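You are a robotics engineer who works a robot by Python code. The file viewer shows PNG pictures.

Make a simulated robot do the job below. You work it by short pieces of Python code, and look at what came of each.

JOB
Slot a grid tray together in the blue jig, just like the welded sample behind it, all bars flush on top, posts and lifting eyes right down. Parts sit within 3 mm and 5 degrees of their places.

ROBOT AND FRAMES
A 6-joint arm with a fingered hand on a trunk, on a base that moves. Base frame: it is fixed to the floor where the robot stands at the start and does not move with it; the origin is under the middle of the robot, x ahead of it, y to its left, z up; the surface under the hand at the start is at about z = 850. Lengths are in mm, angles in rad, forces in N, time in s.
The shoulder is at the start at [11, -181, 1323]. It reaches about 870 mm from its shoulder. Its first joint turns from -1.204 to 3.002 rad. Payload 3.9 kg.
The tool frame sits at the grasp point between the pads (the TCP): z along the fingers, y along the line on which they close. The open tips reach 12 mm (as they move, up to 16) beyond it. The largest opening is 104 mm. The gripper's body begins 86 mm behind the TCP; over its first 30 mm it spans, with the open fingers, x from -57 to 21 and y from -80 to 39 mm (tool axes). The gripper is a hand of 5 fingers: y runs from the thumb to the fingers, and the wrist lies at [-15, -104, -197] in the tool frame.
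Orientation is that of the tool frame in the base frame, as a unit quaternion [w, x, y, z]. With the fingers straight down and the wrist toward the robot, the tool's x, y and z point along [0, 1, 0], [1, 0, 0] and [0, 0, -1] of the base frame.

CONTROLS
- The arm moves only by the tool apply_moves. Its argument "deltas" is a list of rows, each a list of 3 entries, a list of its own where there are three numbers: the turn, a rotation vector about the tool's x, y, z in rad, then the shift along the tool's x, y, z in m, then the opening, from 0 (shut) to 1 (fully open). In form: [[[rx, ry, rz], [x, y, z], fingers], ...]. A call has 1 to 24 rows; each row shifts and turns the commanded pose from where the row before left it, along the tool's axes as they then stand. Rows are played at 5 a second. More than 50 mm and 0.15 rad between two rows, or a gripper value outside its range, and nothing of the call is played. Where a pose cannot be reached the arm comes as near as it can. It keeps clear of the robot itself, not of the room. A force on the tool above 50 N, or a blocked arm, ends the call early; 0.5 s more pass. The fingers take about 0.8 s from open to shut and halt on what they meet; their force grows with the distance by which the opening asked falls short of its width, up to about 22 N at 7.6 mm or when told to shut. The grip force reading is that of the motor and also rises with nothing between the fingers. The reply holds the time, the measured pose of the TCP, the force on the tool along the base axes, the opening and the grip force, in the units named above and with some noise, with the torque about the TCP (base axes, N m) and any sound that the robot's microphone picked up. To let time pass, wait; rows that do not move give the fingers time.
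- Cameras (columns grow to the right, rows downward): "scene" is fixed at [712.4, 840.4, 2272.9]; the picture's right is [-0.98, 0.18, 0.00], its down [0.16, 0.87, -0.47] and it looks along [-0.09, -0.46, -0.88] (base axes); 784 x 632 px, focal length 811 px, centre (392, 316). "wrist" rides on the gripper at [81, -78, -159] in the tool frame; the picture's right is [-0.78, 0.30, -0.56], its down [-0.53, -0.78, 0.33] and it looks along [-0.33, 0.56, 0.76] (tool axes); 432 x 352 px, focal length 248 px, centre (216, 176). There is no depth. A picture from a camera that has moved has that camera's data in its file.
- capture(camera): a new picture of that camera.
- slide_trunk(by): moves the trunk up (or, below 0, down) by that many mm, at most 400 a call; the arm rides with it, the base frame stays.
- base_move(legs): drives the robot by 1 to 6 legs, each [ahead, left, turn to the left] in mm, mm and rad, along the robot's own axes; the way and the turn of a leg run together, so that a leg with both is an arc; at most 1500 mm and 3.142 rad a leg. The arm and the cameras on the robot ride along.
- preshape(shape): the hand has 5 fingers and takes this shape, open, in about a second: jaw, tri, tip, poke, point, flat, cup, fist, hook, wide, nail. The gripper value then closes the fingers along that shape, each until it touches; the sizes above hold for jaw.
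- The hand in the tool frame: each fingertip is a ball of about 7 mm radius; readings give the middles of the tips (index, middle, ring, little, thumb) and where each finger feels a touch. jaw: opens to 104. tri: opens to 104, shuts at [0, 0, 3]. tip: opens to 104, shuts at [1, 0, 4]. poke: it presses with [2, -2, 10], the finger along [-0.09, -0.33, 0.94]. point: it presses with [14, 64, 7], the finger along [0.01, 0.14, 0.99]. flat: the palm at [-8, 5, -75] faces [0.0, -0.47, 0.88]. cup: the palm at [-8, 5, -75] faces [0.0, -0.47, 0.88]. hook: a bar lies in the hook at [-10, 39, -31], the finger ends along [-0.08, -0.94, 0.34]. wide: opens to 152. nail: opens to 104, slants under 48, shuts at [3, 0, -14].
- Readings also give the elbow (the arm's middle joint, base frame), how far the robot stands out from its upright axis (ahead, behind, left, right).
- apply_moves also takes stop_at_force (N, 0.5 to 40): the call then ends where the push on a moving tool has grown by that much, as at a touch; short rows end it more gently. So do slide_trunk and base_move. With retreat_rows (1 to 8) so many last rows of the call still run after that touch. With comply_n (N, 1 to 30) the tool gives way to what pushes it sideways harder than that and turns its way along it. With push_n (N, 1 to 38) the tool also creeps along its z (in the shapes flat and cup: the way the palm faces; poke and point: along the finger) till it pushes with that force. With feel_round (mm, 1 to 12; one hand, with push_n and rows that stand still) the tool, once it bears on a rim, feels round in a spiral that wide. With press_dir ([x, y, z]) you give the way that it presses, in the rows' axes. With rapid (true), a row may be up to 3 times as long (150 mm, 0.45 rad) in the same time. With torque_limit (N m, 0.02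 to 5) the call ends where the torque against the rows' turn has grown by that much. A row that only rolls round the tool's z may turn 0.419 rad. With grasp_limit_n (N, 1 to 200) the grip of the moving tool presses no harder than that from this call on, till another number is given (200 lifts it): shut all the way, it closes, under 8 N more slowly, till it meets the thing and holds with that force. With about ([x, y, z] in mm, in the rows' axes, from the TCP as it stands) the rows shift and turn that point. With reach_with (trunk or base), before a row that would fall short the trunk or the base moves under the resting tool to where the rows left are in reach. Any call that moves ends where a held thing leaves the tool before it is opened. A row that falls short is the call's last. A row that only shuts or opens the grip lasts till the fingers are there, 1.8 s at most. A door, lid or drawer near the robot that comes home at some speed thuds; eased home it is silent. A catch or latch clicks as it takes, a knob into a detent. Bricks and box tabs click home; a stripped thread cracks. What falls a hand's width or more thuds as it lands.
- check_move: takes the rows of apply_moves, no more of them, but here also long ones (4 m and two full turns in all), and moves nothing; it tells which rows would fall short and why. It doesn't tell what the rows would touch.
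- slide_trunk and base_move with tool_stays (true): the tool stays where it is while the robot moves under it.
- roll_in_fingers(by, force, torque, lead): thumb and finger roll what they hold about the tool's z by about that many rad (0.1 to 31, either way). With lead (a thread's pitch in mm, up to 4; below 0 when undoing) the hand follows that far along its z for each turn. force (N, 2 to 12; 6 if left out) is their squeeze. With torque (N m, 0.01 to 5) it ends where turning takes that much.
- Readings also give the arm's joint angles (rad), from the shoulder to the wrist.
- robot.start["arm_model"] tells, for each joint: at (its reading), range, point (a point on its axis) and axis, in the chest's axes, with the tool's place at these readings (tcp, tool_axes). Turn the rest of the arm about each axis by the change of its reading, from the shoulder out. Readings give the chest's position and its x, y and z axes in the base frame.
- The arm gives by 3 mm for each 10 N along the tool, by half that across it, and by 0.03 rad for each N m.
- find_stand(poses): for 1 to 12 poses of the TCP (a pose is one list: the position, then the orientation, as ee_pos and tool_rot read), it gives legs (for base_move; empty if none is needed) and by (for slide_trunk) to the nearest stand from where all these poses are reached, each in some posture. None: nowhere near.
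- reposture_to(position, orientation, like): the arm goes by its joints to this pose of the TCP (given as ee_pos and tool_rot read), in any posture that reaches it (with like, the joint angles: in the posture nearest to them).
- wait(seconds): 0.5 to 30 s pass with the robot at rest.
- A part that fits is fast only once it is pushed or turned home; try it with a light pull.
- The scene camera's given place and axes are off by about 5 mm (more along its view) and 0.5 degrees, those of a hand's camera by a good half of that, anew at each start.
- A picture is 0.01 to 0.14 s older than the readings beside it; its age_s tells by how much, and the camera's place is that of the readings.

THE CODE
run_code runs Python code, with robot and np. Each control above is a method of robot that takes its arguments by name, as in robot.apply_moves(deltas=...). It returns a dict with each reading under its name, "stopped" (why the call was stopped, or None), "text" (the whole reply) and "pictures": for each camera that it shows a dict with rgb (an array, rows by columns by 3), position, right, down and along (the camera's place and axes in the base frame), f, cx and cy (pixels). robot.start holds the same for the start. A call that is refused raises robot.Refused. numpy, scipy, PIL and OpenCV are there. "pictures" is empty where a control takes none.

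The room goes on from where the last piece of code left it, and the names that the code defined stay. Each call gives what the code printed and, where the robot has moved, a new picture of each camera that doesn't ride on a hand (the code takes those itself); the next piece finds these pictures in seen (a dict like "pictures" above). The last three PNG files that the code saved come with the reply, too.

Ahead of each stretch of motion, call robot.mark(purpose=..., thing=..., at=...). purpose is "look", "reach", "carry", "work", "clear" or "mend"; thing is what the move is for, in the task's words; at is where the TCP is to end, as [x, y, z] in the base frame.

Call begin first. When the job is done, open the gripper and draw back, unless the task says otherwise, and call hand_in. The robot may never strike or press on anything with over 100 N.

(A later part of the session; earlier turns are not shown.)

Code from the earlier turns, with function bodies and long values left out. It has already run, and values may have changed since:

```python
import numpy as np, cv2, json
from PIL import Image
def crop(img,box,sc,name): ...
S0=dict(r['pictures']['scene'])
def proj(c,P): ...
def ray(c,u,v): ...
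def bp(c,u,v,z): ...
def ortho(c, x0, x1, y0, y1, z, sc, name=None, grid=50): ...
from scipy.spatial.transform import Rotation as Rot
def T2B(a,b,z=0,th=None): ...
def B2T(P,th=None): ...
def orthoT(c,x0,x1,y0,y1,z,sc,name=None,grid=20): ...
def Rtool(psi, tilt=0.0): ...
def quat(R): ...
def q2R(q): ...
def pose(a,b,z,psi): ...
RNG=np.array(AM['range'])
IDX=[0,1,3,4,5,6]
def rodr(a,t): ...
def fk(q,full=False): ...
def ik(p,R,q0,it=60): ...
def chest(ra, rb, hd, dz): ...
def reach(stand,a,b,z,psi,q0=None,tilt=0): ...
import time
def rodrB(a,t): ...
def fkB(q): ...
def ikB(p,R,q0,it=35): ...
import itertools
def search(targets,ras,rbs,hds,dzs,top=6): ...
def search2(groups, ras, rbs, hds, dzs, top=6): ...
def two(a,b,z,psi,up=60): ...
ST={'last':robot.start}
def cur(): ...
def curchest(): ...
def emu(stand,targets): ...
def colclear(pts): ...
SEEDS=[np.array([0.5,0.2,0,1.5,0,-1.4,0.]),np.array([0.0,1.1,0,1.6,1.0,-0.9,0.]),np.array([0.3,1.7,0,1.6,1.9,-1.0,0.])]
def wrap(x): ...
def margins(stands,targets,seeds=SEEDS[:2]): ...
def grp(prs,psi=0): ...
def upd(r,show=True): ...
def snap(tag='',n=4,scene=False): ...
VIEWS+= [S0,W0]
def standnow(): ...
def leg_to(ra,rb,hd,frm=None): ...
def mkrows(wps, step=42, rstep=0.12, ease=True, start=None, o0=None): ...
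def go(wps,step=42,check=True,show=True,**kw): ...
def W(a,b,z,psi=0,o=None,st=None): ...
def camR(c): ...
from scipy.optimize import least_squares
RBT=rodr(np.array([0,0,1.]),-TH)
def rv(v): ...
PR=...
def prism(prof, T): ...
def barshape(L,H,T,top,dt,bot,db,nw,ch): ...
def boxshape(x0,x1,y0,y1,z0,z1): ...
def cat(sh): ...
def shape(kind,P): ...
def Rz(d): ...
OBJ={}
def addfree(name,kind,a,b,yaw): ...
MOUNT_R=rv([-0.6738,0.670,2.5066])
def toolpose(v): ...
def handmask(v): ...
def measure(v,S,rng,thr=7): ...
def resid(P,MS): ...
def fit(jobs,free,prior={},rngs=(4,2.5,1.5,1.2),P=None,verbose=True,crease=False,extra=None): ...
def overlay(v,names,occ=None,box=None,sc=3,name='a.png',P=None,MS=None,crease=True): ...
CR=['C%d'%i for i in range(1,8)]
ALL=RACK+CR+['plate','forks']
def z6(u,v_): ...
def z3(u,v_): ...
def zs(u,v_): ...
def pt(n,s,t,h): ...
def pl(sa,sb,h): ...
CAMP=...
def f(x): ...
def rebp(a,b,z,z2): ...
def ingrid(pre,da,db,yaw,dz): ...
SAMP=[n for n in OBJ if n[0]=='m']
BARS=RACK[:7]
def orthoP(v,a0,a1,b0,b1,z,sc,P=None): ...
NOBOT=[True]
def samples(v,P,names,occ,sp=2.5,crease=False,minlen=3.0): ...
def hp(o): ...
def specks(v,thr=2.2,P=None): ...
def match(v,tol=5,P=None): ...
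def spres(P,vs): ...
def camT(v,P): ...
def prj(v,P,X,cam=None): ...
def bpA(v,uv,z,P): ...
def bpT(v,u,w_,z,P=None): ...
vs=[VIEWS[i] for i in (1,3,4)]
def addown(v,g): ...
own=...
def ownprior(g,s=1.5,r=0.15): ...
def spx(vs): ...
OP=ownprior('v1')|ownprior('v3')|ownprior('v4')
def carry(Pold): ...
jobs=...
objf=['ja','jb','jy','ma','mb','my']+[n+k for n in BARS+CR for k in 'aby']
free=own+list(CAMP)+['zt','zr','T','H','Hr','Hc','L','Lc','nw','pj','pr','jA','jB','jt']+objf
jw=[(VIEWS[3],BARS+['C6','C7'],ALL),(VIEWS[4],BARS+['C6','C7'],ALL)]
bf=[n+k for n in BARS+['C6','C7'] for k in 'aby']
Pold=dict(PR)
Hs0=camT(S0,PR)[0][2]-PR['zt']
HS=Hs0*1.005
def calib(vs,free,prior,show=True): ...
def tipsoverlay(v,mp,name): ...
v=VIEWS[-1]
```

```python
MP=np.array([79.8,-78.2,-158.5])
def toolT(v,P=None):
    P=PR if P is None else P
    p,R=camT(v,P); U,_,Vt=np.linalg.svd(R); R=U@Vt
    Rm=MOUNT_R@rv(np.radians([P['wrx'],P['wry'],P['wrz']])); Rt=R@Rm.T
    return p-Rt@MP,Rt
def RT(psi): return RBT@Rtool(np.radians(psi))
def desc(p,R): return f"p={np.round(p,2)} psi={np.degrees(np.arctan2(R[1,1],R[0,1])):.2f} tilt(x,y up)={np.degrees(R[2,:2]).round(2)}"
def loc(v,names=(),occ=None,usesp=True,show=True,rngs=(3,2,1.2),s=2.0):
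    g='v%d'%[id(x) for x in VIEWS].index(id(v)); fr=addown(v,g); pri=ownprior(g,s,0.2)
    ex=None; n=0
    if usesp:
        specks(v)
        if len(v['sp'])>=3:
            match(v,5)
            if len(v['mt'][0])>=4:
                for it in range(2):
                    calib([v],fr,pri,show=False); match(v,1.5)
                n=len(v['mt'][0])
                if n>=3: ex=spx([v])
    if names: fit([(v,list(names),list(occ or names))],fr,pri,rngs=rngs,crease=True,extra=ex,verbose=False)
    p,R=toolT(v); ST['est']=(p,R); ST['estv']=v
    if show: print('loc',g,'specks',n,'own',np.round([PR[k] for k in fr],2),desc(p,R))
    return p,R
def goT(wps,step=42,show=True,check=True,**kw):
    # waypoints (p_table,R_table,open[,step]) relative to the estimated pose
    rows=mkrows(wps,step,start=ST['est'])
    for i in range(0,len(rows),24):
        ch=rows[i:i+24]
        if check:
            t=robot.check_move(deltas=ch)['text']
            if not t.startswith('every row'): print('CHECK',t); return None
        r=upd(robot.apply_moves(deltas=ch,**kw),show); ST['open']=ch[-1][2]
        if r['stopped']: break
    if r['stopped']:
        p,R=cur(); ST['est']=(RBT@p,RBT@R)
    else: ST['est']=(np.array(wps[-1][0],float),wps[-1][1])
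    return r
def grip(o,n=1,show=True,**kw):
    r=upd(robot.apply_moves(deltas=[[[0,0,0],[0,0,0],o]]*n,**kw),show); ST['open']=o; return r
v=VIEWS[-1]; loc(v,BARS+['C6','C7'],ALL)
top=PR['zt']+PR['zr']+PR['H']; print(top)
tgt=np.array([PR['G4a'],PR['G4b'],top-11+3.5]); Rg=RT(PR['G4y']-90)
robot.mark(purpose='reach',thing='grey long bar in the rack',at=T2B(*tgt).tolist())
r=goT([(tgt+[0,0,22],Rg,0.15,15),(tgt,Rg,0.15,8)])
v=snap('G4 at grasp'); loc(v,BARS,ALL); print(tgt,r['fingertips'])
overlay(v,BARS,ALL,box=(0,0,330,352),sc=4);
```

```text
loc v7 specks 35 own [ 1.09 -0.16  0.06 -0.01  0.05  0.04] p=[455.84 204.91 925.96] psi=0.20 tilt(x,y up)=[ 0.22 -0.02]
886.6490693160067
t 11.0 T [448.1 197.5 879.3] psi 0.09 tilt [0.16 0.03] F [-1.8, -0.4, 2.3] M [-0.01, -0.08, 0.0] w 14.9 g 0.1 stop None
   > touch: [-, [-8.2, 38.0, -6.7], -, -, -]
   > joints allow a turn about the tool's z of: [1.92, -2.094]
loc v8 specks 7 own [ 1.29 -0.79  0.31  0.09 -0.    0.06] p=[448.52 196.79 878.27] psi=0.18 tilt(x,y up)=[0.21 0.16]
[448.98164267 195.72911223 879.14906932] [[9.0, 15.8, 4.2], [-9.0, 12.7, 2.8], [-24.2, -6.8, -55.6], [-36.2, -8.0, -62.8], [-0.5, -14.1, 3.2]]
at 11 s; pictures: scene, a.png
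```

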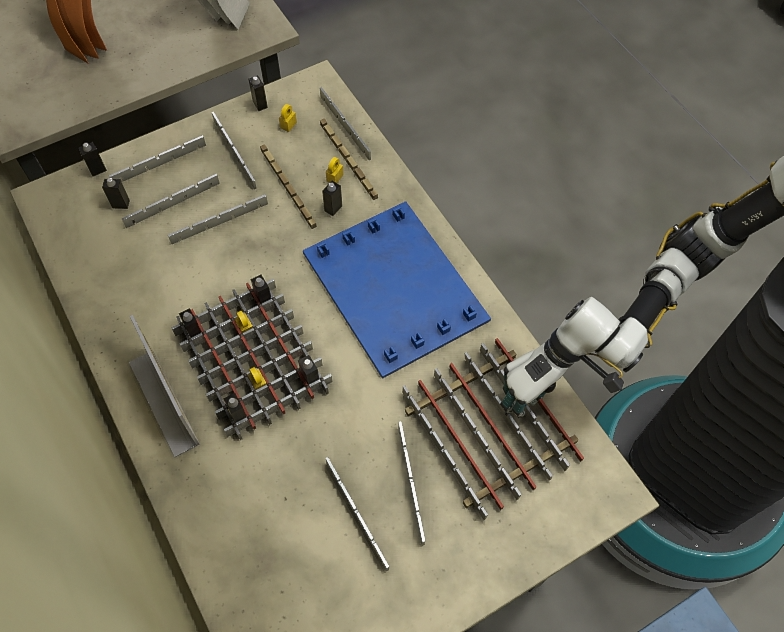

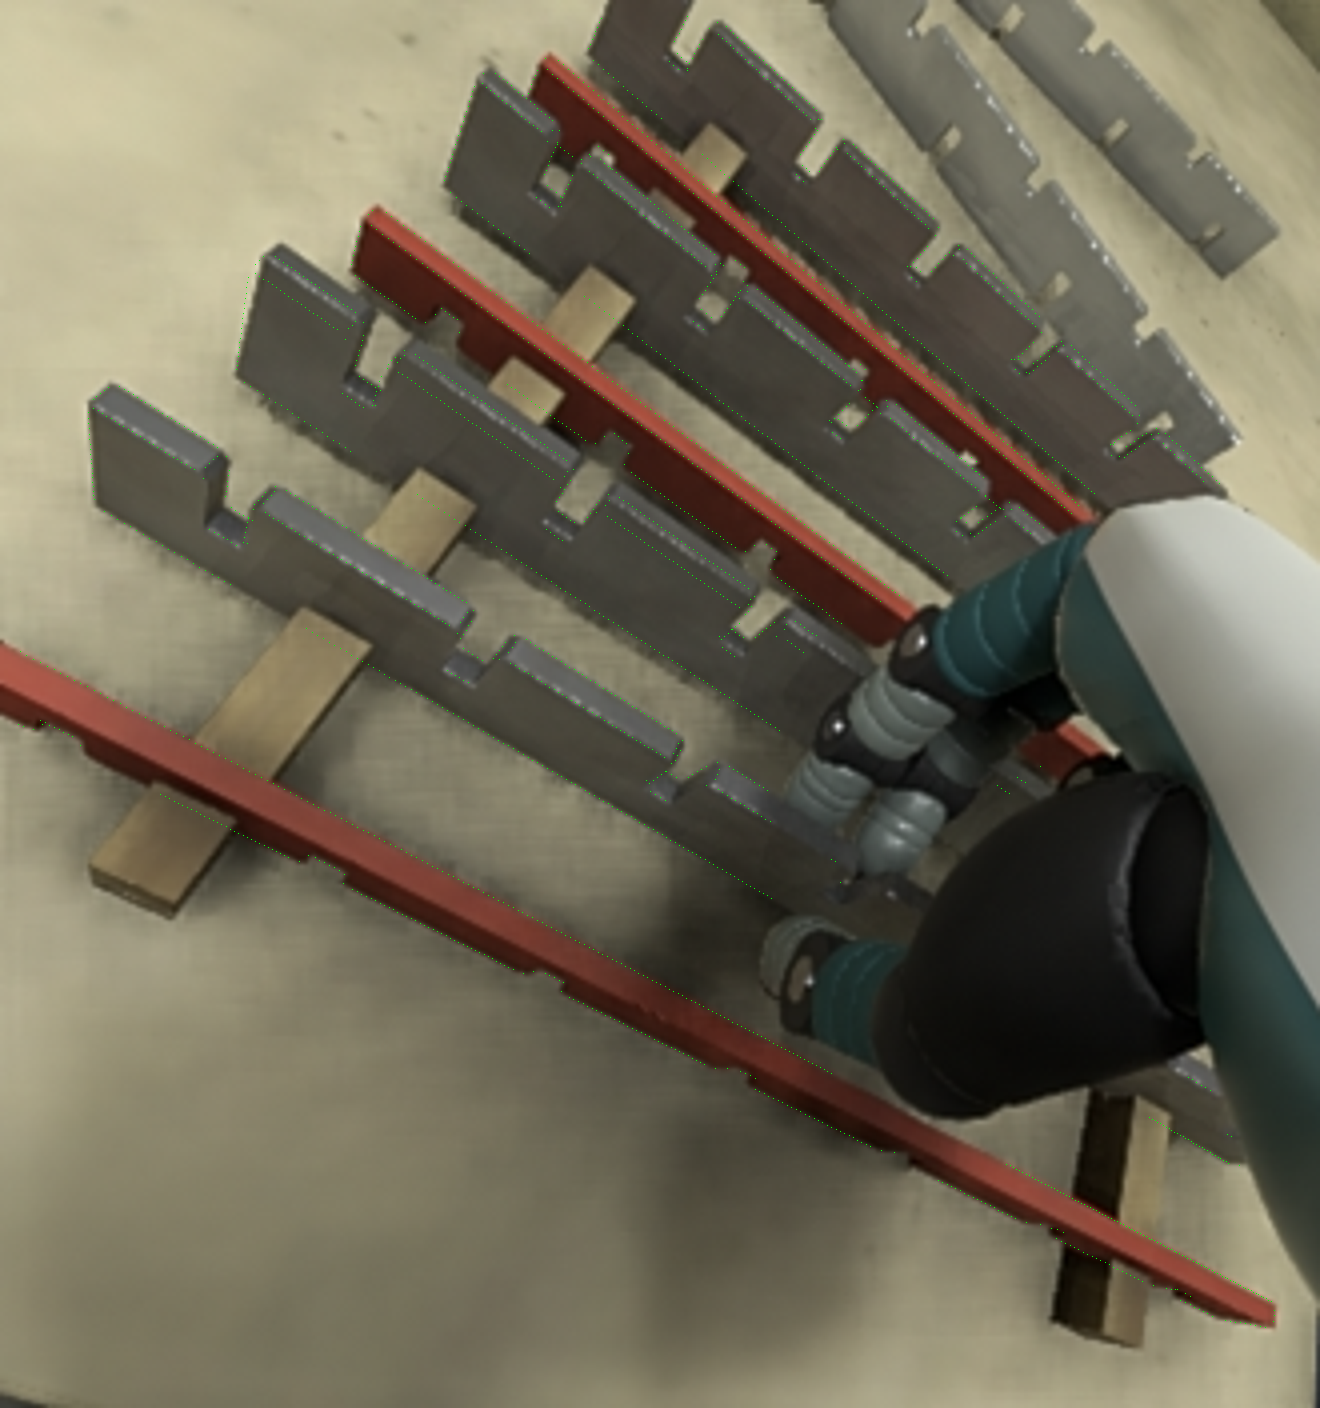

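```python
r=grip(0.0); print(r['fingertips'])
p,R=ST['est']
robot.mark(purpose='carry',thing='grey long bar',at=T2B(432,-148,884).tolist())
r=goT([(p+[0,0,12],R,0,6),(p+[0,0,45],R,0,18)]); print(r['fingertips'])
v=snap('G4 lifted'); REST=[n for n in BARS if n!='G4']; loc(v,REST,REST)
overlay(v,REST,box=(0,0,330,352),sc=4);
```

```text
t 12.5 T [451.  199.2 877.4] psi 0.25 tilt [ 0.25 -0.04] F [0.9, 0.4, -0.5] M [0.01, -0.02, 0.0] w 1.7 g 22.6 stop None
   > mean force: [0.44, 0.0, 0.48]
   > touch: [[9.4, 2.8, 2.3], [-12.4, 3.4, 4.3], -, -, [0.3, -1.7, 2.2]]
   > joints allow a turn about the tool's z of: [1.92, -2.094]
[[9.1, 6.8, 2.9], [-12.2, 6.9, 4.0], [-25.3, -7.0, -61.6], [-35.7, -7.9, -67.7], [-0.1, -7.2, 1.9]]
t 13.8 T [450.5 199.5 923.6] psi 0.25 tilt [ 0.25 -0.04] F [-0.9, -0.3, -3.3] M [-0.02, 0.02, 0.02] w 0.6 g 22.1 stop None
   > touch: [[10.1, 2.0, 2.8], [-11.0, 1.9, 3.5], -, -, [0.3, -3.3, 2.1]]
   > joints allow a turn about the tool's z of: [1.571, -1.92]
[[9.6, 6.2, 3.9], [-10.6, 6.6, 3.8], [-24.7, -4.7, -65.6], [-37.3, -4.4, -71.4], [0.4, -7.2, 1.7]]
loc v9 specks 32 own [ 0.65 -0.51  1.13  0.   -0.01  0.08] p=[449.71 198.29 924.25] psi=0.26 tilt(x,y up)=[ 0.26 -0.04]
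at 14 s; pictures: scene, a.png
```

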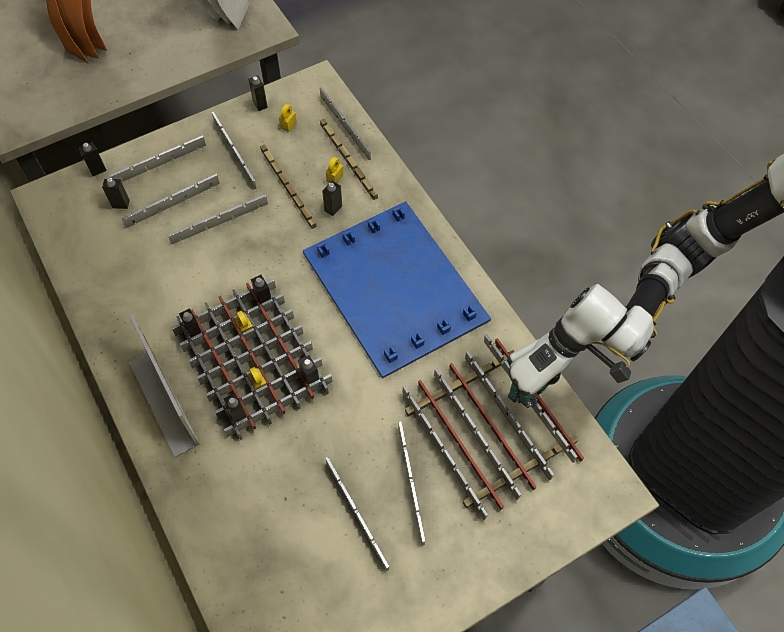

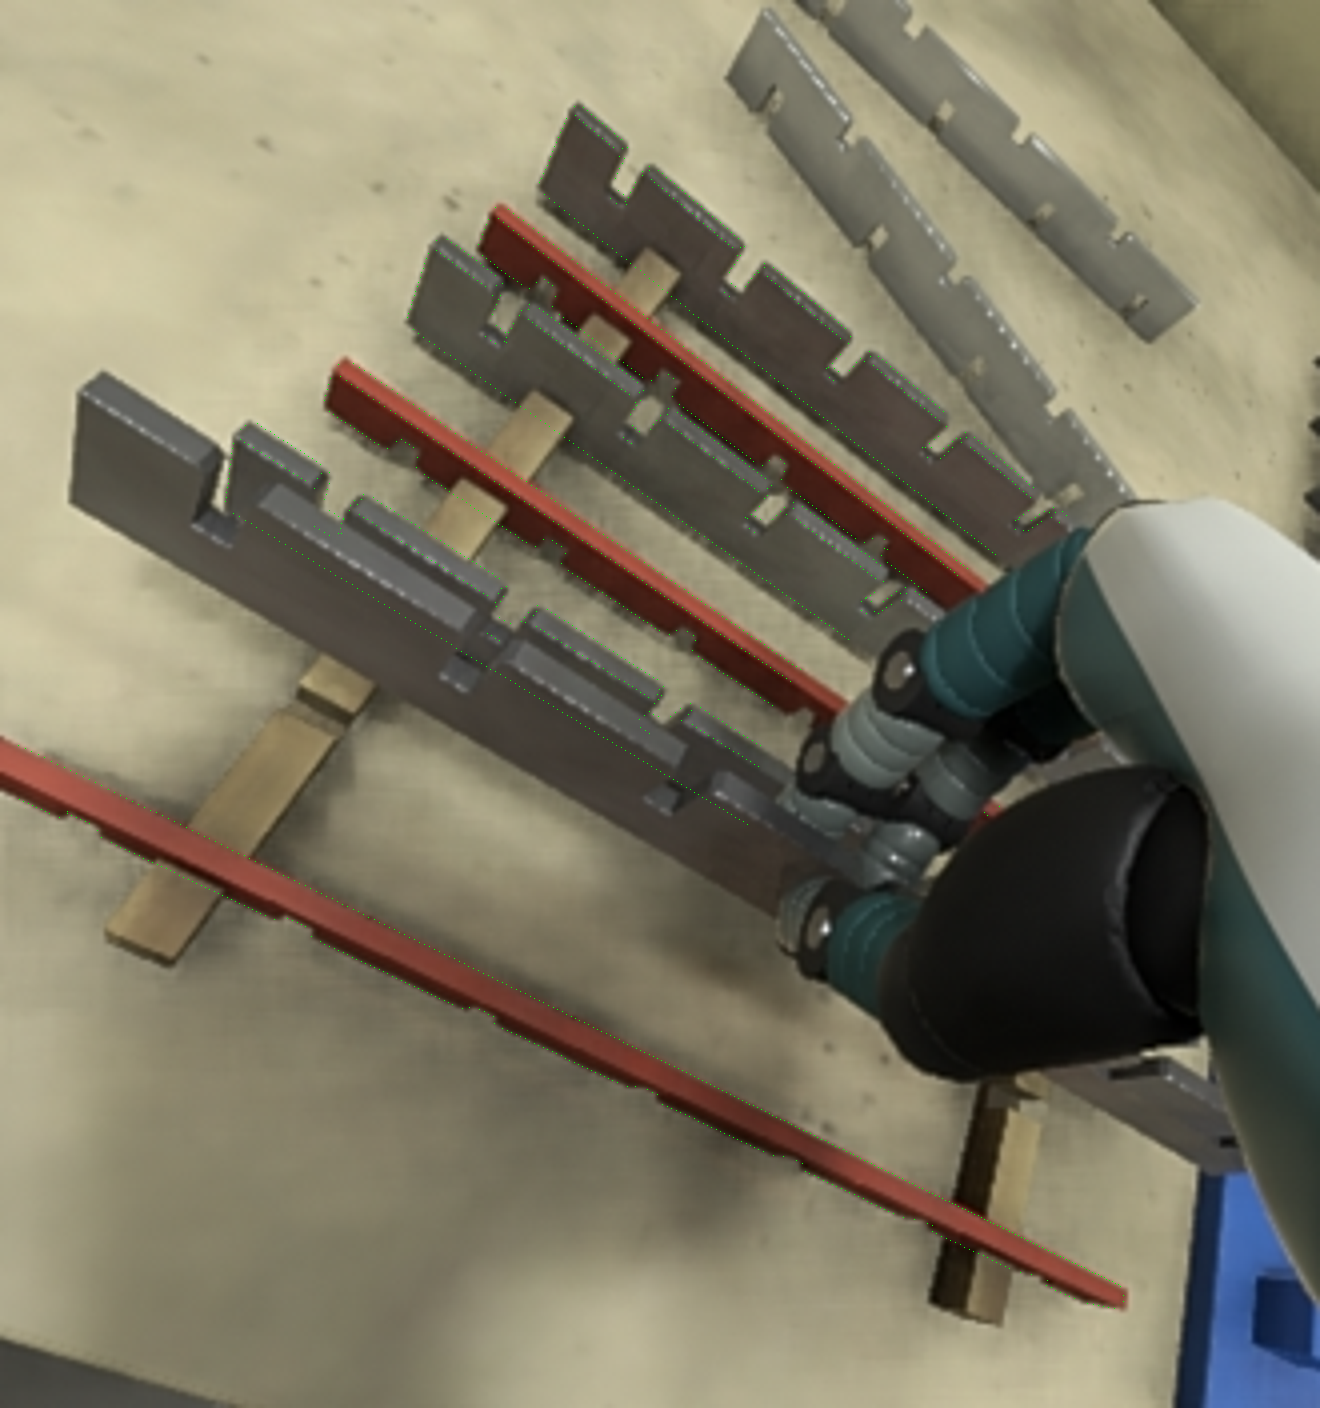

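```python
HK=['hx','hy','hz','hrx','hry','hrz']
FL=np.diag([1,-1,-1.])
def inhand(P,pre='h'):
    # returns R,t of object frame (origin bottom centre) in tool frame; h x,y,z = place of the grip point
    R=rv(np.radians([P[pre+'rx'],P[pre+'ry'],P[pre+'rz']]))@FL@Rz(P.get('hflip',0))
    return R,np.array([P[pre+'x'],P[pre+'y'],P[pre+'z']])-R@np.array([0,0,P['hh']])
def heldpose(P,v):
    p,Rt=toolT(v.get('twin',v),P); R,t=inhand(P); return Rt@R,p+Rt@t
def sethold(kind,hh,x=0,y=0,z=3.,rx=0,ry=0,rz=0):
    OBJ['h']=(kind,heldpose); PR.update(hh=hh,hx=x,hy=y,hz=z,hrx=rx,hry=ry,hrz=rz,hflip=0)
def fithold(v,rolls=(-12,-6,0,6,12),pri={'hx':5,'hy':1.5,'hz':3,'hrx':10,'hry':3,'hrz':3},rngs=(4,2.5,1.5,1.0),show=True):
    best=None
    for ro in rolls:
        P=dict(PR); P['hrx']+=ro
        MS=fit([(v,['h'])],HK,pri,rngs=rngs,P=P,crease=True,verbose=False)
        e=resid(P,MS); wsum=np.concatenate([s['w'] for s in MS[0][1]]); sc=np.sum(wsum*np.exp(-0.5*(e/wsum/0.3)**2))
        if show and len(rolls)>1: print(ro,round(sc,1),np.round([P[k] for k in HK],2))
        if best is None or sc>best[0]: best=(sc,P)
    for k in HK: PR[k]=best[1][k]
    if show: print('held',round(best[0],1),{k:round(PR[k],2) for k in HK})
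sethold('grey',17.,x=-1.5)
fithold(v)
overlay(v,['h'],box=(0,70,330,310),sc=5);
```

```text
-12 60.2 [ -1.91  -1.08   5.25 -19.4    1.19   0.29]
-6 202.0 [-1.26 -2.04  3.29  4.08  2.35 -0.54]
0 202.2 [-1.26 -2.04  3.29  4.08  2.34 -0.54]
6 201.7 [-1.26 -2.04  3.31  4.09  2.35 -0.54]
12 103.6 [-0.29 -0.37  2.49 11.96 -0.49  0.79]
held 202.2 {'hx': np.float64(-1.26), 'hy': np.float64(-2.04), 'hz': np.float64(3.29), 'hrx': np.float64(4.08), 'hry': np.float64(2.34), 'hrz': np.float64(-0.54)}
at 14 s; pictures: a.png
```

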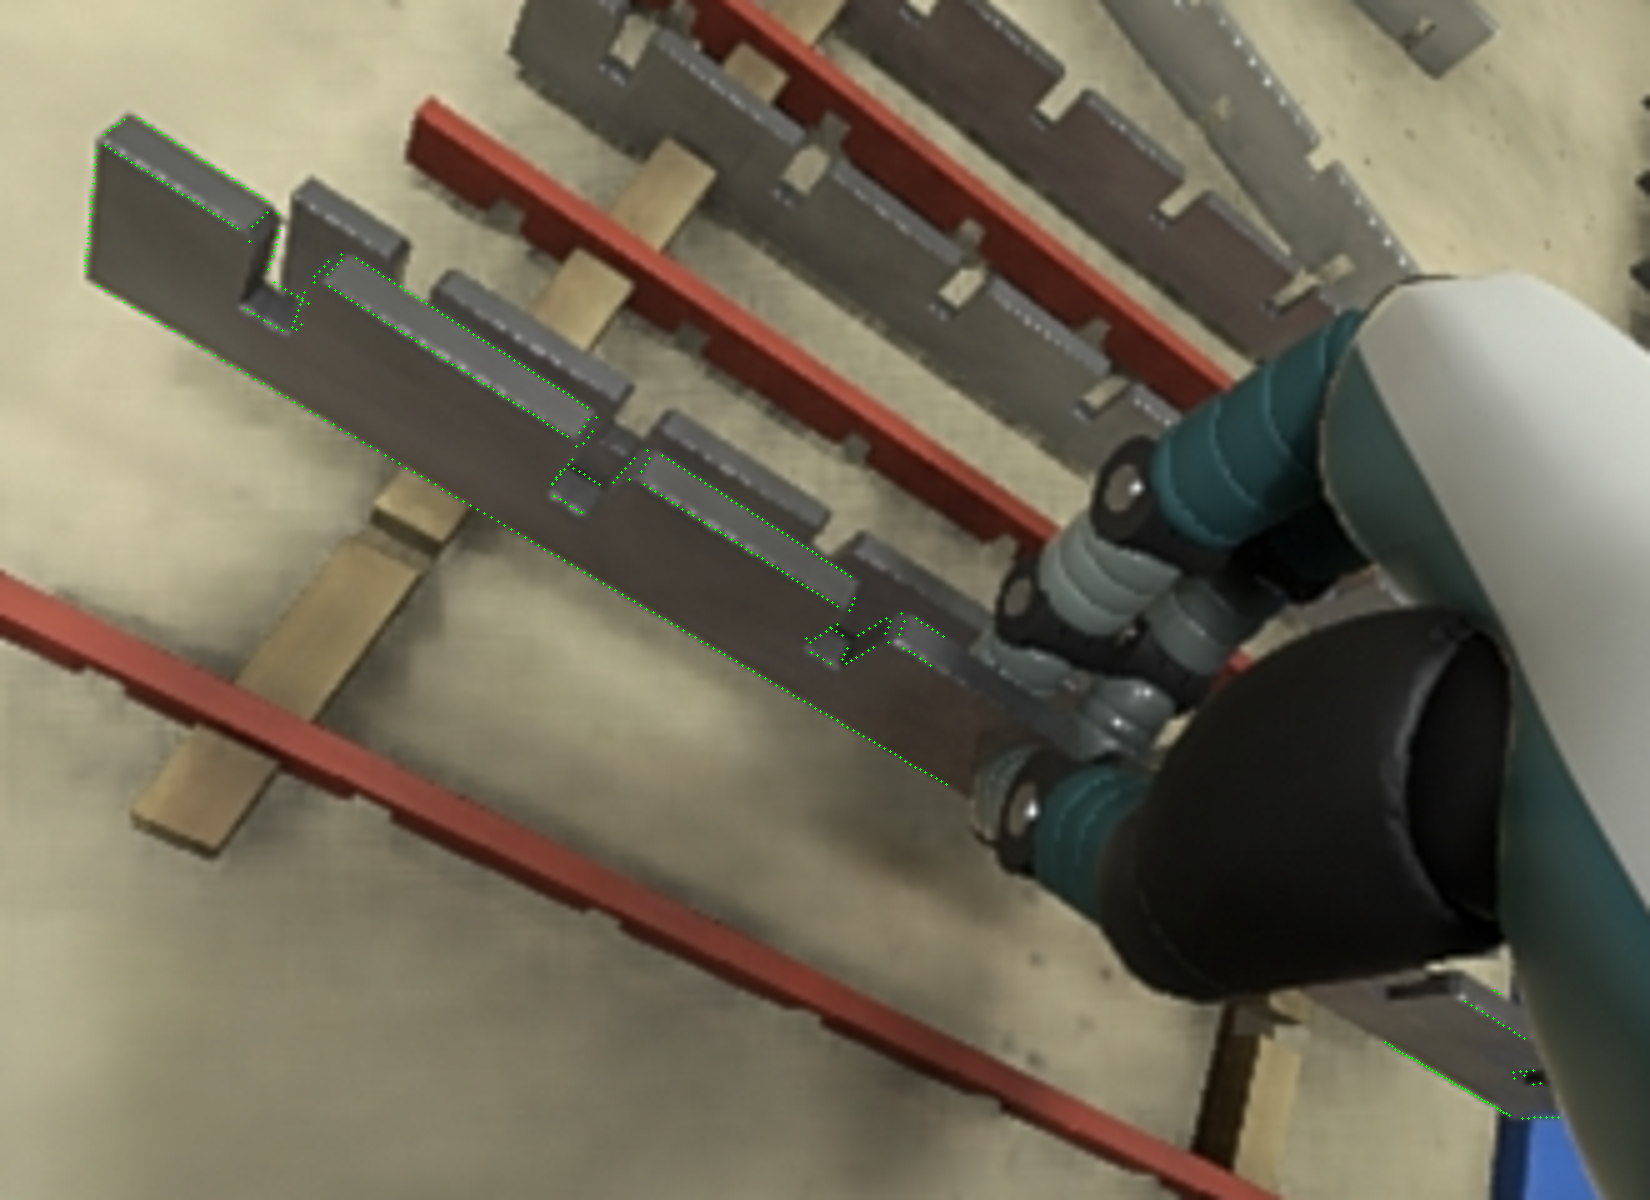

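```python
fit([(VIEWS[i],['plate'],ALL) for i in (0,1,3,4,9)],['ja','jb','jy','jA','jB','jt'],rngs=(3,2,1.2),crease=True)
sv=snap('scene lifted',scene=True); sv['twin']=v
P=dict(PR); fit([(v,['h']),(sv,['h'])],HK,{'hx':5,'hy':1.5,'hz':3},rngs=(1.5,1.0),P=P,crease=True)
def toolfor(Ro,to,P=None):
    # tool pose that puts the held object at (Ro,to)
    R,t=inhand(PR if P is None else P); Rt=Ro@R.T; return to-Rt@t,Rt
def slot(name,dz=0,flip=False,da=0,db=0):
    R,t=OBJ[name][1](PR,None); return R@(Rz(180) if flip else np.eye(3)),t+np.array([da,db,dz])
pT,RTg=toolfor(*slot('jG0',30)); print(desc(pT,RTg))
p,R=ST['est']
r=goT([((p+pT)/2+[0,0,8],Rot.from_matrix([R,RTg]).mean().as_matrix(),0),(pT+[0,25,8],RTg,0),(pT,RTg,0,14)])
v=snap('G4 over jig'); loc(v,['plate'],['plate','forks','h']); fithold(v,rolls=(0,),rngs=(2,1.5,1))
overlay(v,['h','plate','forks'],box=(0,0,330,352),sc=4);
```

```text
n 518 mad 0.124 ja=519.85±0.13 jb=-153.94±0.15 jy=0.25±0.06 jA=249.47±0.28 jB=328.89±0.24 jt=10.72±0.25
n 343 mad 0.118 hx=-1.04±0.13 hy=-2.24±0.11 hz=2.79±0.25 hrx=4.15±0.22 hry=1.72±0.15 hrz=-0.23±0.07
p=[ 431.66 -152.94  912.39] psi=-0.21 tilt(x,y up)=[-2.32  4.09]
CHECK would fall short: row 5, 6, 7, 8, 9, 10, 11 (row 5: the arm can't take that pose from this posture; short by 12.0 mm and 0.0 rad; no clear posture reaches the last pose from here; it does with the base -100.0 mm ahead and 0.0 to the left; it does with the tool turned by [-0.087, 0.244, -0.017] rad about the base axes; with reach_with the robot looks for a place from which the rows are in reach)
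fingertips at the last pose, as now bent (base frame): [[458.0, 14.0, 909.0], [466.0, -6.0, 910.0], [454.0, -21.0, 980.0], [457.0, -33.0, 985.0], [448.0, 0.0, 911.0]]
loc v11 specks 32 own [ 0.64 -0.47  1.01  0.01 -0.03  0.07] p=[449.73 198.35 924.14] psi=0.25 tilt(x,y up)=[ 0.27 -0.02]
held 200.0 {'hx': np.float64(-1.3), 'hy': np.float64(-2.08), 'hz': np.float64(3.23), 'hrx': np.float64(4.05), 'hry': np.float64(2.38), 'hrz': np.float64(-0.55)}
at 14 s; pictures: scene, a.png
```

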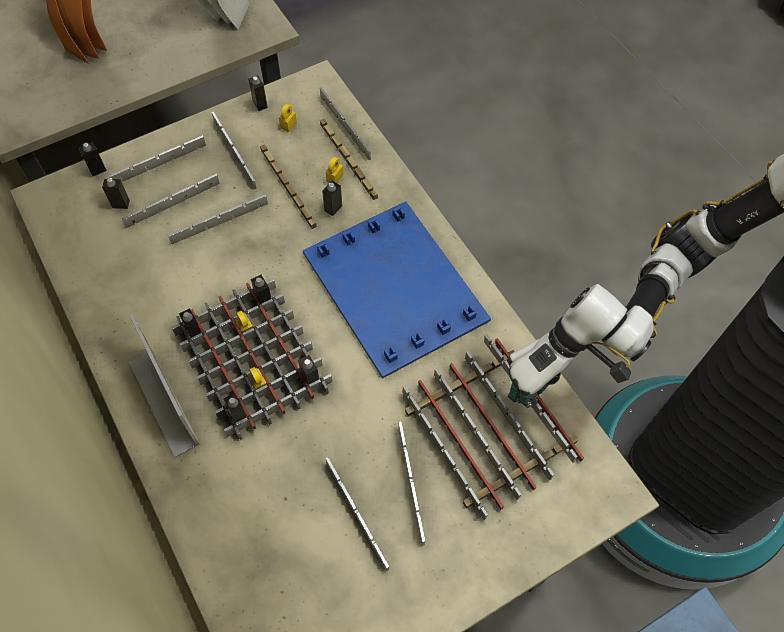

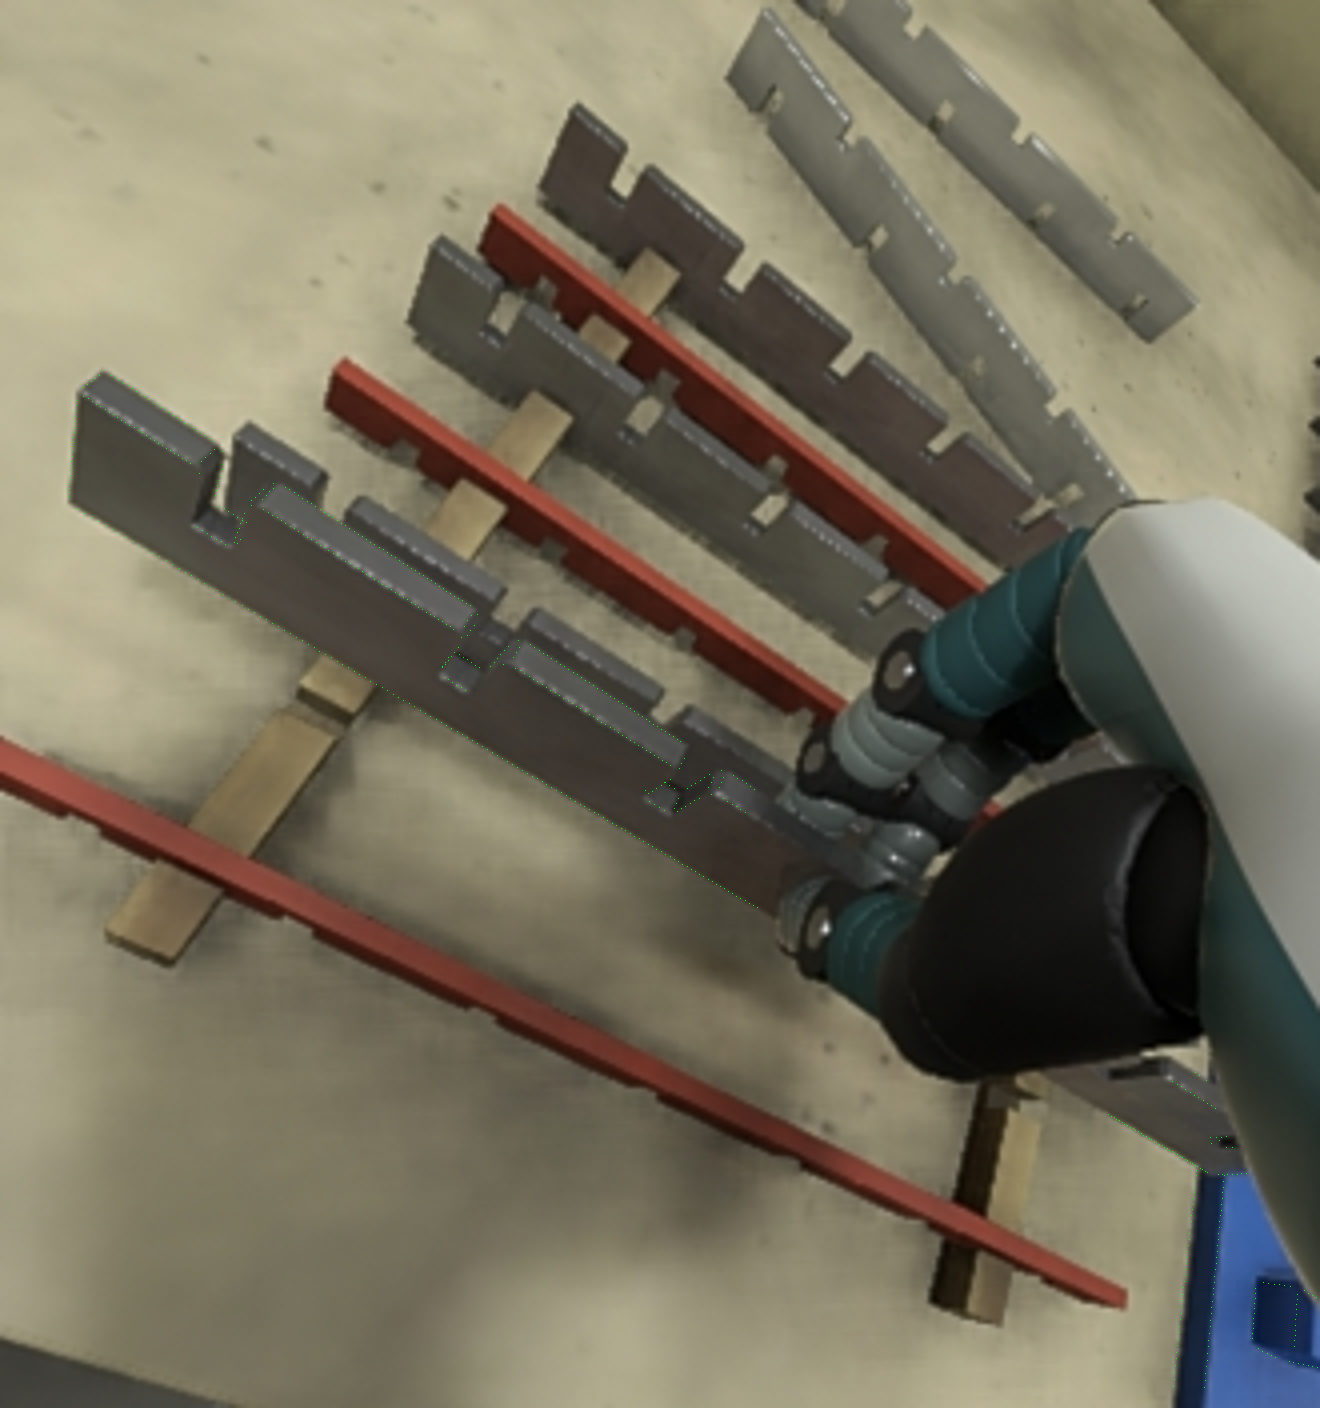

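```python
def trace(wps,stand=None,q0=None,start=None,n=6,show=True):
    if stand is None:
        cp,cR=curchest(); U,_,Vt=np.linalg.svd(cR); cR=U@Vt
    else: cp,cR=chest(*stand)
    q=np.array(ST['last']['joint angles'] if q0 is None else q0,float); p,R=ST['est'] if start is None else start; worst=9
    for wp in wps:
        P_,R_=wp[:2]; d=Rot.from_matrix(R.T@R_).as_rotvec()
        for i in range(1,n+1):
            s=i/n; pi=RBT.T@(p+(P_-p)*s); Ri=RBT.T@R@rv(d*s)
            qn,e,pts=ikB((cR.T@(pi-cp))[None],(cR.T@Ri)[None],q[None],it=40); dq=np.abs(qn[0]-q).max(); q=qn[0]
            M=np.minimum(q-RNG[:,0],RNG[:,1]-q)[IDX].min(); cl=colclear(pts)[0]
            worst=min(worst,M,(cl-15)/200,-e[0]/50 if e[0]>1 else 9,q[3]-0.35)
            if show: print((RBT@pi).round(),q.round(2),'err',round(e[0],1),'mg',round(M,2),'col',round(cl),'elbow',(RBT@(cp+cR@pts[0,2])).round())
        p,R=P_,R_
    return worst,q
trace([(pT,RTg)],n=12);
```

```text
[448. 169. 923.] [-0.02  0.52  0.    1.96  0.24 -1.31  0.49] err 0.0 mg 0.55 col 118 elbow [  52.   78. 1033.]
[447. 140. 922.] [-0.1   0.65  0.    1.96  0.32 -1.22  0.57] err 0.0 mg 0.55 col 144 elbow [  46.   37. 1057.]
[445. 111. 921.] [-0.18  0.79  0.    1.95  0.39 -1.11  0.64] err 0.0 mg 0.56 col 172 elbow [ 4.100e+01 -1.000e+00  1.088e+03]
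[444.  81. 920.] [-0.28  0.94  0.    1.93  0.45 -0.98  0.73] err 0.0 mg 0.59 col 201 elbow [  39.  -35. 1126.]
[442.  52. 919.] [-0.4   1.1   0.    1.89  0.49 -0.82  0.85] err 0.0 mg 0.62 col 230 elbow [  41.  -63. 1171.]
[441.  23. 918.] [-0.58  1.3   0.    1.83  0.46 -0.61  1.07] err 0.0 mg 0.57 col 265 elbow [  56.  -84. 1231.]
[439.  -7. 917.] [-0.72  1.43  0.    1.74  0.37 -0.44  1.28] err 6.6 mg 0.43 col 284 elbow [  74.  -88. 1268.]
[438. -36. 916.] [-0.76  1.46  0.    1.65  0.36 -0.33  1.31] err 12.7 mg 0.39 col 287 elbow [  77.  -87. 1274.]
[436. -65. 915.] [-0.89  1.53  0.    1.46 -0.02 -0.11  1.77] err 16.0 mg 0.26 col 295 elbow [  89.  -86. 1289.]
[435. -94. 914.] [-0.77  1.47  0.    1.23 -0.78  0.15  2.44] err 11.7 mg 0.38 col 289 elbow [  80.  -87. 1277.]
[ 433. -124.  913.] [-0.78  1.44  0.    1.18 -0.53  0.17  2.15] err 9.4 mg 0.38 col 285 elbow [  72.  -88. 1269.]
[ 432. -153.  912.] [-0.78  1.42  0.    1.13 -0.34  0.21  1.94] err 5.0 mg 0.38 col 282 elbow [  66.  -89. 1264.]
at 14 s; pictures: none, as the robot has not moved
```

```python
def RTt(psi,roll=0,pitch=0): return RT(psi)@rv(np.radians([-roll,-pitch,0]))
def pathB(stands,wps,n=5,q0=None,ret=False):
    # wps: list of (p_table,R_table); first pose solved from seeds
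    C=[chest(*s) for s in stands]; cp=np.array([c[0] for c in C]); cR=np.array([c[1] for c in C]); dz=np.array([s[3] for s in stands]); N=len(stands)
    def loc_(p,R): return np.einsum('nji,nj->ni',cR,RBT.T@p-cp),cR.transpose(0,2,1)@(RBT.T@R)
    def score(q,e,pts):
        M=np.minimum(q-RNG[:,0],RNG[:,1]-q); M[:,3]=np.minimum(M[:,3],q[:,3]-0.4)
        pp,_,pt_,axs=fkB(q); J=np.concatenate([np.cross(axs,pp[:,None]-pt_)/300,axs],2); sv=np.linalg.svd(J,compute_uv=False)[:,-1]
        mg=np.min([M[:,IDX].min(1),(colclear(pts)-15)/200,(pts[:,2,2]+1321+dz-950)/200,(sv-0.05)*5],0)
        return np.where(e>1,-e/100-0.5,mg)
    P_,R_=loc_(*wps[0][:2]); best=np.full(N,-9.); q=np.zeros((N,7)); psi=np.arctan2(wps[0][1][1,1],wps[0][1][0,1])
    for sd in (SEEDS[:2] if q0 is None else [np.array(q0)]):
        Q=np.tile(sd,(N,1))
        if q0 is None: Q[:,6]=wrap(-psi+np.array([s[2] for s in stands]))
        qq,e,pts=ikB(P_,R_,Q,it=30); m=score(qq,e,pts); u=m>best; best[u]=m[u]; q[u]=qq[u]
    out=[best.copy()]; qs=[q.copy()]
    for (p0,R0),(p1,R1) in zip([w[:2] for w in wps[:-1]],[w[:2] for w in wps[1:]]):
        d=Rot.from_matrix(R0.T@R1).as_rotvec(); k=max(1,int(max(np.linalg.norm(p1-p0)/70,np.linalg.norm(d)/0.3))); m=np.full(N,9.)
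        for i in range(1,k+1):
            P_,R_=loc_(p0+(p1-p0)*i/k,R0@rv(d*i/k)); q,e,pts=ikB(P_,R_,q,it=8); m=np.minimum(m,score(q,e,pts))
        out.append(m); qs.append(q.copy())
    return (np.array(out).T,np.array(qs)) if ret else np.array(out).T
def searchP(paths,ras,rbs,hds,dzs,top=6):
    st=list(itertools.product(ras,rbs,hds,dzs)); t0=time.time()
    M=np.array([pathB(st,p).min(1) for p in paths]).T; o=np.argsort(-M.min(1))[:top]
    for i in o: print([round(float(x),2) for x in st[i]],M[i].round(2))
    print('t',round(time.time()-t0,1)); return st,M
A=lambda *x: np.array(x,float)
def longpath(ra,ja,z=878,zj=882): return [(A(ra,196,z),RTt(0)),(A(ra,196,925),RTt(0)),(A(ja,-153,925),RTt(0,4,2)),(A(ja,-153,zj),RTt(0,4,2))]
print(desc(pT,RTg),desc(pT,RTt(0,4,2.3)))
G=dict(ras=[-220,-180,-140,-100,-60,-20,20],rbs=[200,250,300,350,400,450],hds=[-0.15,0,0.15,0.3,0.45],dzs=[-150,-75,0])
st,M=searchP([longpath(449,431),longpath(484,491),longpath(554,551),longpath(624,611)],**G)
for cols in ([0],[0,1],[0,1,2],[2,3],[1,2,3]):
    m=M[:,cols].min(1); print(cols,[(st[i],round(m[i],2)) for i in np.argsort(-m)[:5]])
```

```text
p=[ 431.66 -152.94  912.39] psi=-0.21 tilt(x,y up)=[-2.32  4.09] p=[ 431.66 -152.94  912.39] psi=0.08 tilt(x,y up)=[-2.3  4. ]
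[-100.0, 250.0, 0.0, -150.0] [-0.21 -0.1   0.03  0.08]
[-100.0, 200.0, 0.15, -75.0] [-0.21 -0.09  0.1   0.06]
[-100.0, 250.0, 0.15, -75.0] [-0.24 -0.09  0.17  0.24]
[-60.0, 250.0, 0.0, -75.0] [-0.26 -0.18 -0.01  0.08]
[-100.0, 250.0, 0.15, -150.0] [-0.27 -0.18  0.    0.25]
[-20.0, 350.0, -0.15, -150.0] [-0.28 -0.18 -0.04  0.07]
t 4.0
[0] [((-220, 350, 0.45, 0), np.float64(0.42)), ((-140, 400, 0.3, 0), np.float64(0.34)), ((-180, 400, 0.3, 0), np.float64(0.33)), ((-60, 450, 0.15, 0), np.float64(0.29)), ((-220, 300, 0.45, 0), np.float64(0.28))]
[0, 1] [((-60, 450, 0.15, 0), np.float64(0.27)), ((-220, 250, 0.15, -75), np.float64(0.21)), ((-220, 300, 0.45, 0), np.float64(0.2)), ((-220, 300, 0.3, -75), np.float64(0.19)), ((-220, 200, 0.3, -75), np.float64(0.17))]
[0, 1, 2] [((-180, 200, 0.3, -75), np.float64(0.05)), ((-220, 200, 0.45, -75), np.float64(0.03)), ((20, 450, 0, 0), np.float64(0.02)), ((-180, 250, 0.3, -75), np.float64(0.01)), ((-140, 300, 0.3, 0), np.float64(-0.02))]
[2, 3] [((-140, 200, 0.45, -75), np.float64(0.23)), ((-140, 250, 0.45, -75), np.float64(0.21)), ((-100, 300, 0.45, 0), np.float64(0.2)), ((-100, 250, 0.15, -75), np.float64(0.17)), ((-20, 350, 0.3, 0), np.float64(0.15))]
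[1, 2, 3] [((-60, 300, 0.3, 0), np.float64(-0.07)), ((-100, 200, 0.15, -75), np.float64(-0.09)), ((-100, 250, 0.15, -75), np.float64(-0.09)), ((-100, 250, 0, -150), np.float64(-0.1)), ((-60, 350, 0.15, -75), np.float64(-0.11))]
at 14 s; pictures: none, as the robot has not moved
```

```python
sn=standnow(); cands=[tuple(float(x) for x in sn),(-140,400,.3,0),(-120,400,.3,0),(-60,450,.15,0),(-20,350,.3,0),(-20,400,.3,0),(0,380,.3,0),(-40,380,.3,-40),(-100,300,.45,0),(-82,400,.3,-75)]
for ra in (449,484,554,624):
    print('rack',ra); 
    M=np.array([pathB(cands,longpath(ra,ja)).min(1) for ja in (431,491,551,611)])
    print(M.round(2))
```

```text
rack 449
[[-0.71  0.34  0.21  0.29 -1.44 -1.79 -1.72 -2.56 -1.15 -2.44]
 [ 0.3  -0.09  0.33  0.27 -0.9  -1.02 -1.17 -1.57 -0.87 -1.28]
 [-0.18 -1.15 -0.96 -0.98  0.08 -0.96 -0.75 -0.58  0.2  -0.01]
 [-1.17 -1.6  -1.35 -1.45  0.08 -0.09  0.24  0.07  0.2  -0.88]]
rack 484
[[-0.67  0.33  0.22  0.28 -1.43 -1.27 -1.43 -2.32 -1.43 -2.54]
 [ 0.32 -0.09  0.34  0.27 -0.86 -0.77 -1.14 -1.4  -0.66 -1.14]
 [-0.18 -1.1  -0.97 -0.98  0.11  0.21 -0.56  0.04  0.23  0.01]
 [-1.18 -1.69 -1.4  -1.2   0.11 -0.09  0.25  0.09  0.2  -0.88]]
rack 554
[[-0.6   0.39  0.22  0.25 -1.22 -1.05 -1.27 -2.42 -1.26 -2.13]
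 [ 0.33 -0.09  0.35  0.25 -0.69 -0.66 -0.84 -1.51 -0.65 -0.62]
 [-0.18 -1.12 -0.97 -0.98  0.15  0.33  0.1   0.16  0.26  0.11]
 [-1.05 -1.67 -1.47 -1.46  0.15 -0.09  0.27  0.16  0.2  -0.88]]
rack 624
[[ -0.6  -15.67   0.18   0.4   -1.14  -1.06  -1.27  -1.67  -1.1   -2.15]
 [  0.42 -13.32   0.18   0.27  -0.69  -0.6   -0.83  -1.36  -0.67  -0.63]
 [ -0.18  -1.04  -0.97  -0.98   0.18   0.33   0.1    0.32   0.39   0.32]
 [ -1.16  -1.65  -1.51  -1.39   0.18  -0.09   0.26   0.32   0.2   -0.88]]
at 14 s; pictures: none, as the robot has not moved
```

```python
def basego(ra,rb,hd,via=None):
    p,R=ST['est']; s0=standnow(); legs=[]; f=s0
    for w_ in (via or [])+[(ra,rb,hd)]: legs.append(leg_to(*w_,frm=f)); f=w_
    r=upd(robot.base_move(legs=legs)); s1=standnow()
    Rb=rodr(np.array([0,0,1.]),s1[2]-s0[2]); ST['est']=(Rb@(p-A(s0[0],s0[1],0))+A(s1[0],s1[1],0),Rb@R); print('stand',np.round(s1,2),desc(*ST['est'])); return r
print(PR['zt']+PR['zr']+PR['H'], heldpose(PR,v)[1])
basego(-125,400,0.3)
p,R=ST['est']
r=goT([((p+pT)/2+[0,0,8],Rot.from_matrix([R,RTg]).mean().as_matrix(),0),(pT+[0,25,8],RTg,0),(pT,RTg,0,14)])
if r:
    v=snap('G4 over jig'); loc(v,['plate'],['plate','forks','h']); fithold(v,rolls=(0,),rngs=(2,1.5,1))
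    overlay(v,['h','plate','forks'],box=(0,0,330,352),sc=4);
```

```text
886.6490693160067 [446.44026278 197.82788755 903.9674533 ]
t 15.3 T [403.9 198.1 925.3] psi 0.09 tilt [-0.03  0.16] F [1.1, -0.4, -2.4] M [0.0, 0.0, -0.02] w 0.2 g 21.6 stop None
   > touch: [[7.0, 2.4, 3.0], [-8.0, 1.7, 3.2], -, -, [-0.1, -3.4, 3.3]]
stand [-1.2414e+02  3.9698e+02  3.0000e-01  5.0000e-01] p=[407.41 195.55 924.14] psi=0.25 tilt(x,y up)=[ 0.27 -0.02]
t 18.2 T [ 429.3 -151.7  913.1] psi -0.61 tilt [-2.76  4.22] F [-0.1, -0.6, -3.3] M [0.0, 0.0, 0.0] w 0.6 g 21.9 stop None
   > touch: [[7.0, 3.4, 2.3], [-8.6, 1.6, 3.7], -, -, [0.0, -3.2, 2.7]]
   > joints allow a turn about the tool's z of: [0.0, 0.0]
loc v12 specks 20 own [-0.99 -0.9  -0.57 -0.15 -0.18  0.04] p=[ 429.32 -152.6   912.73] psi=-0.61 tilt(x,y up)=[-2.85  4.46]
held 19.7 {'hx': np.float64(-1.36), 'hy': np.float64(-1.49), 'hz': np.float64(3.25), 'hrx': np.float64(1.83), 'hry': np.float64(3.09), 'hrz': np.float64(-1.0)}
at 18 s; pictures: scene, a.png
```

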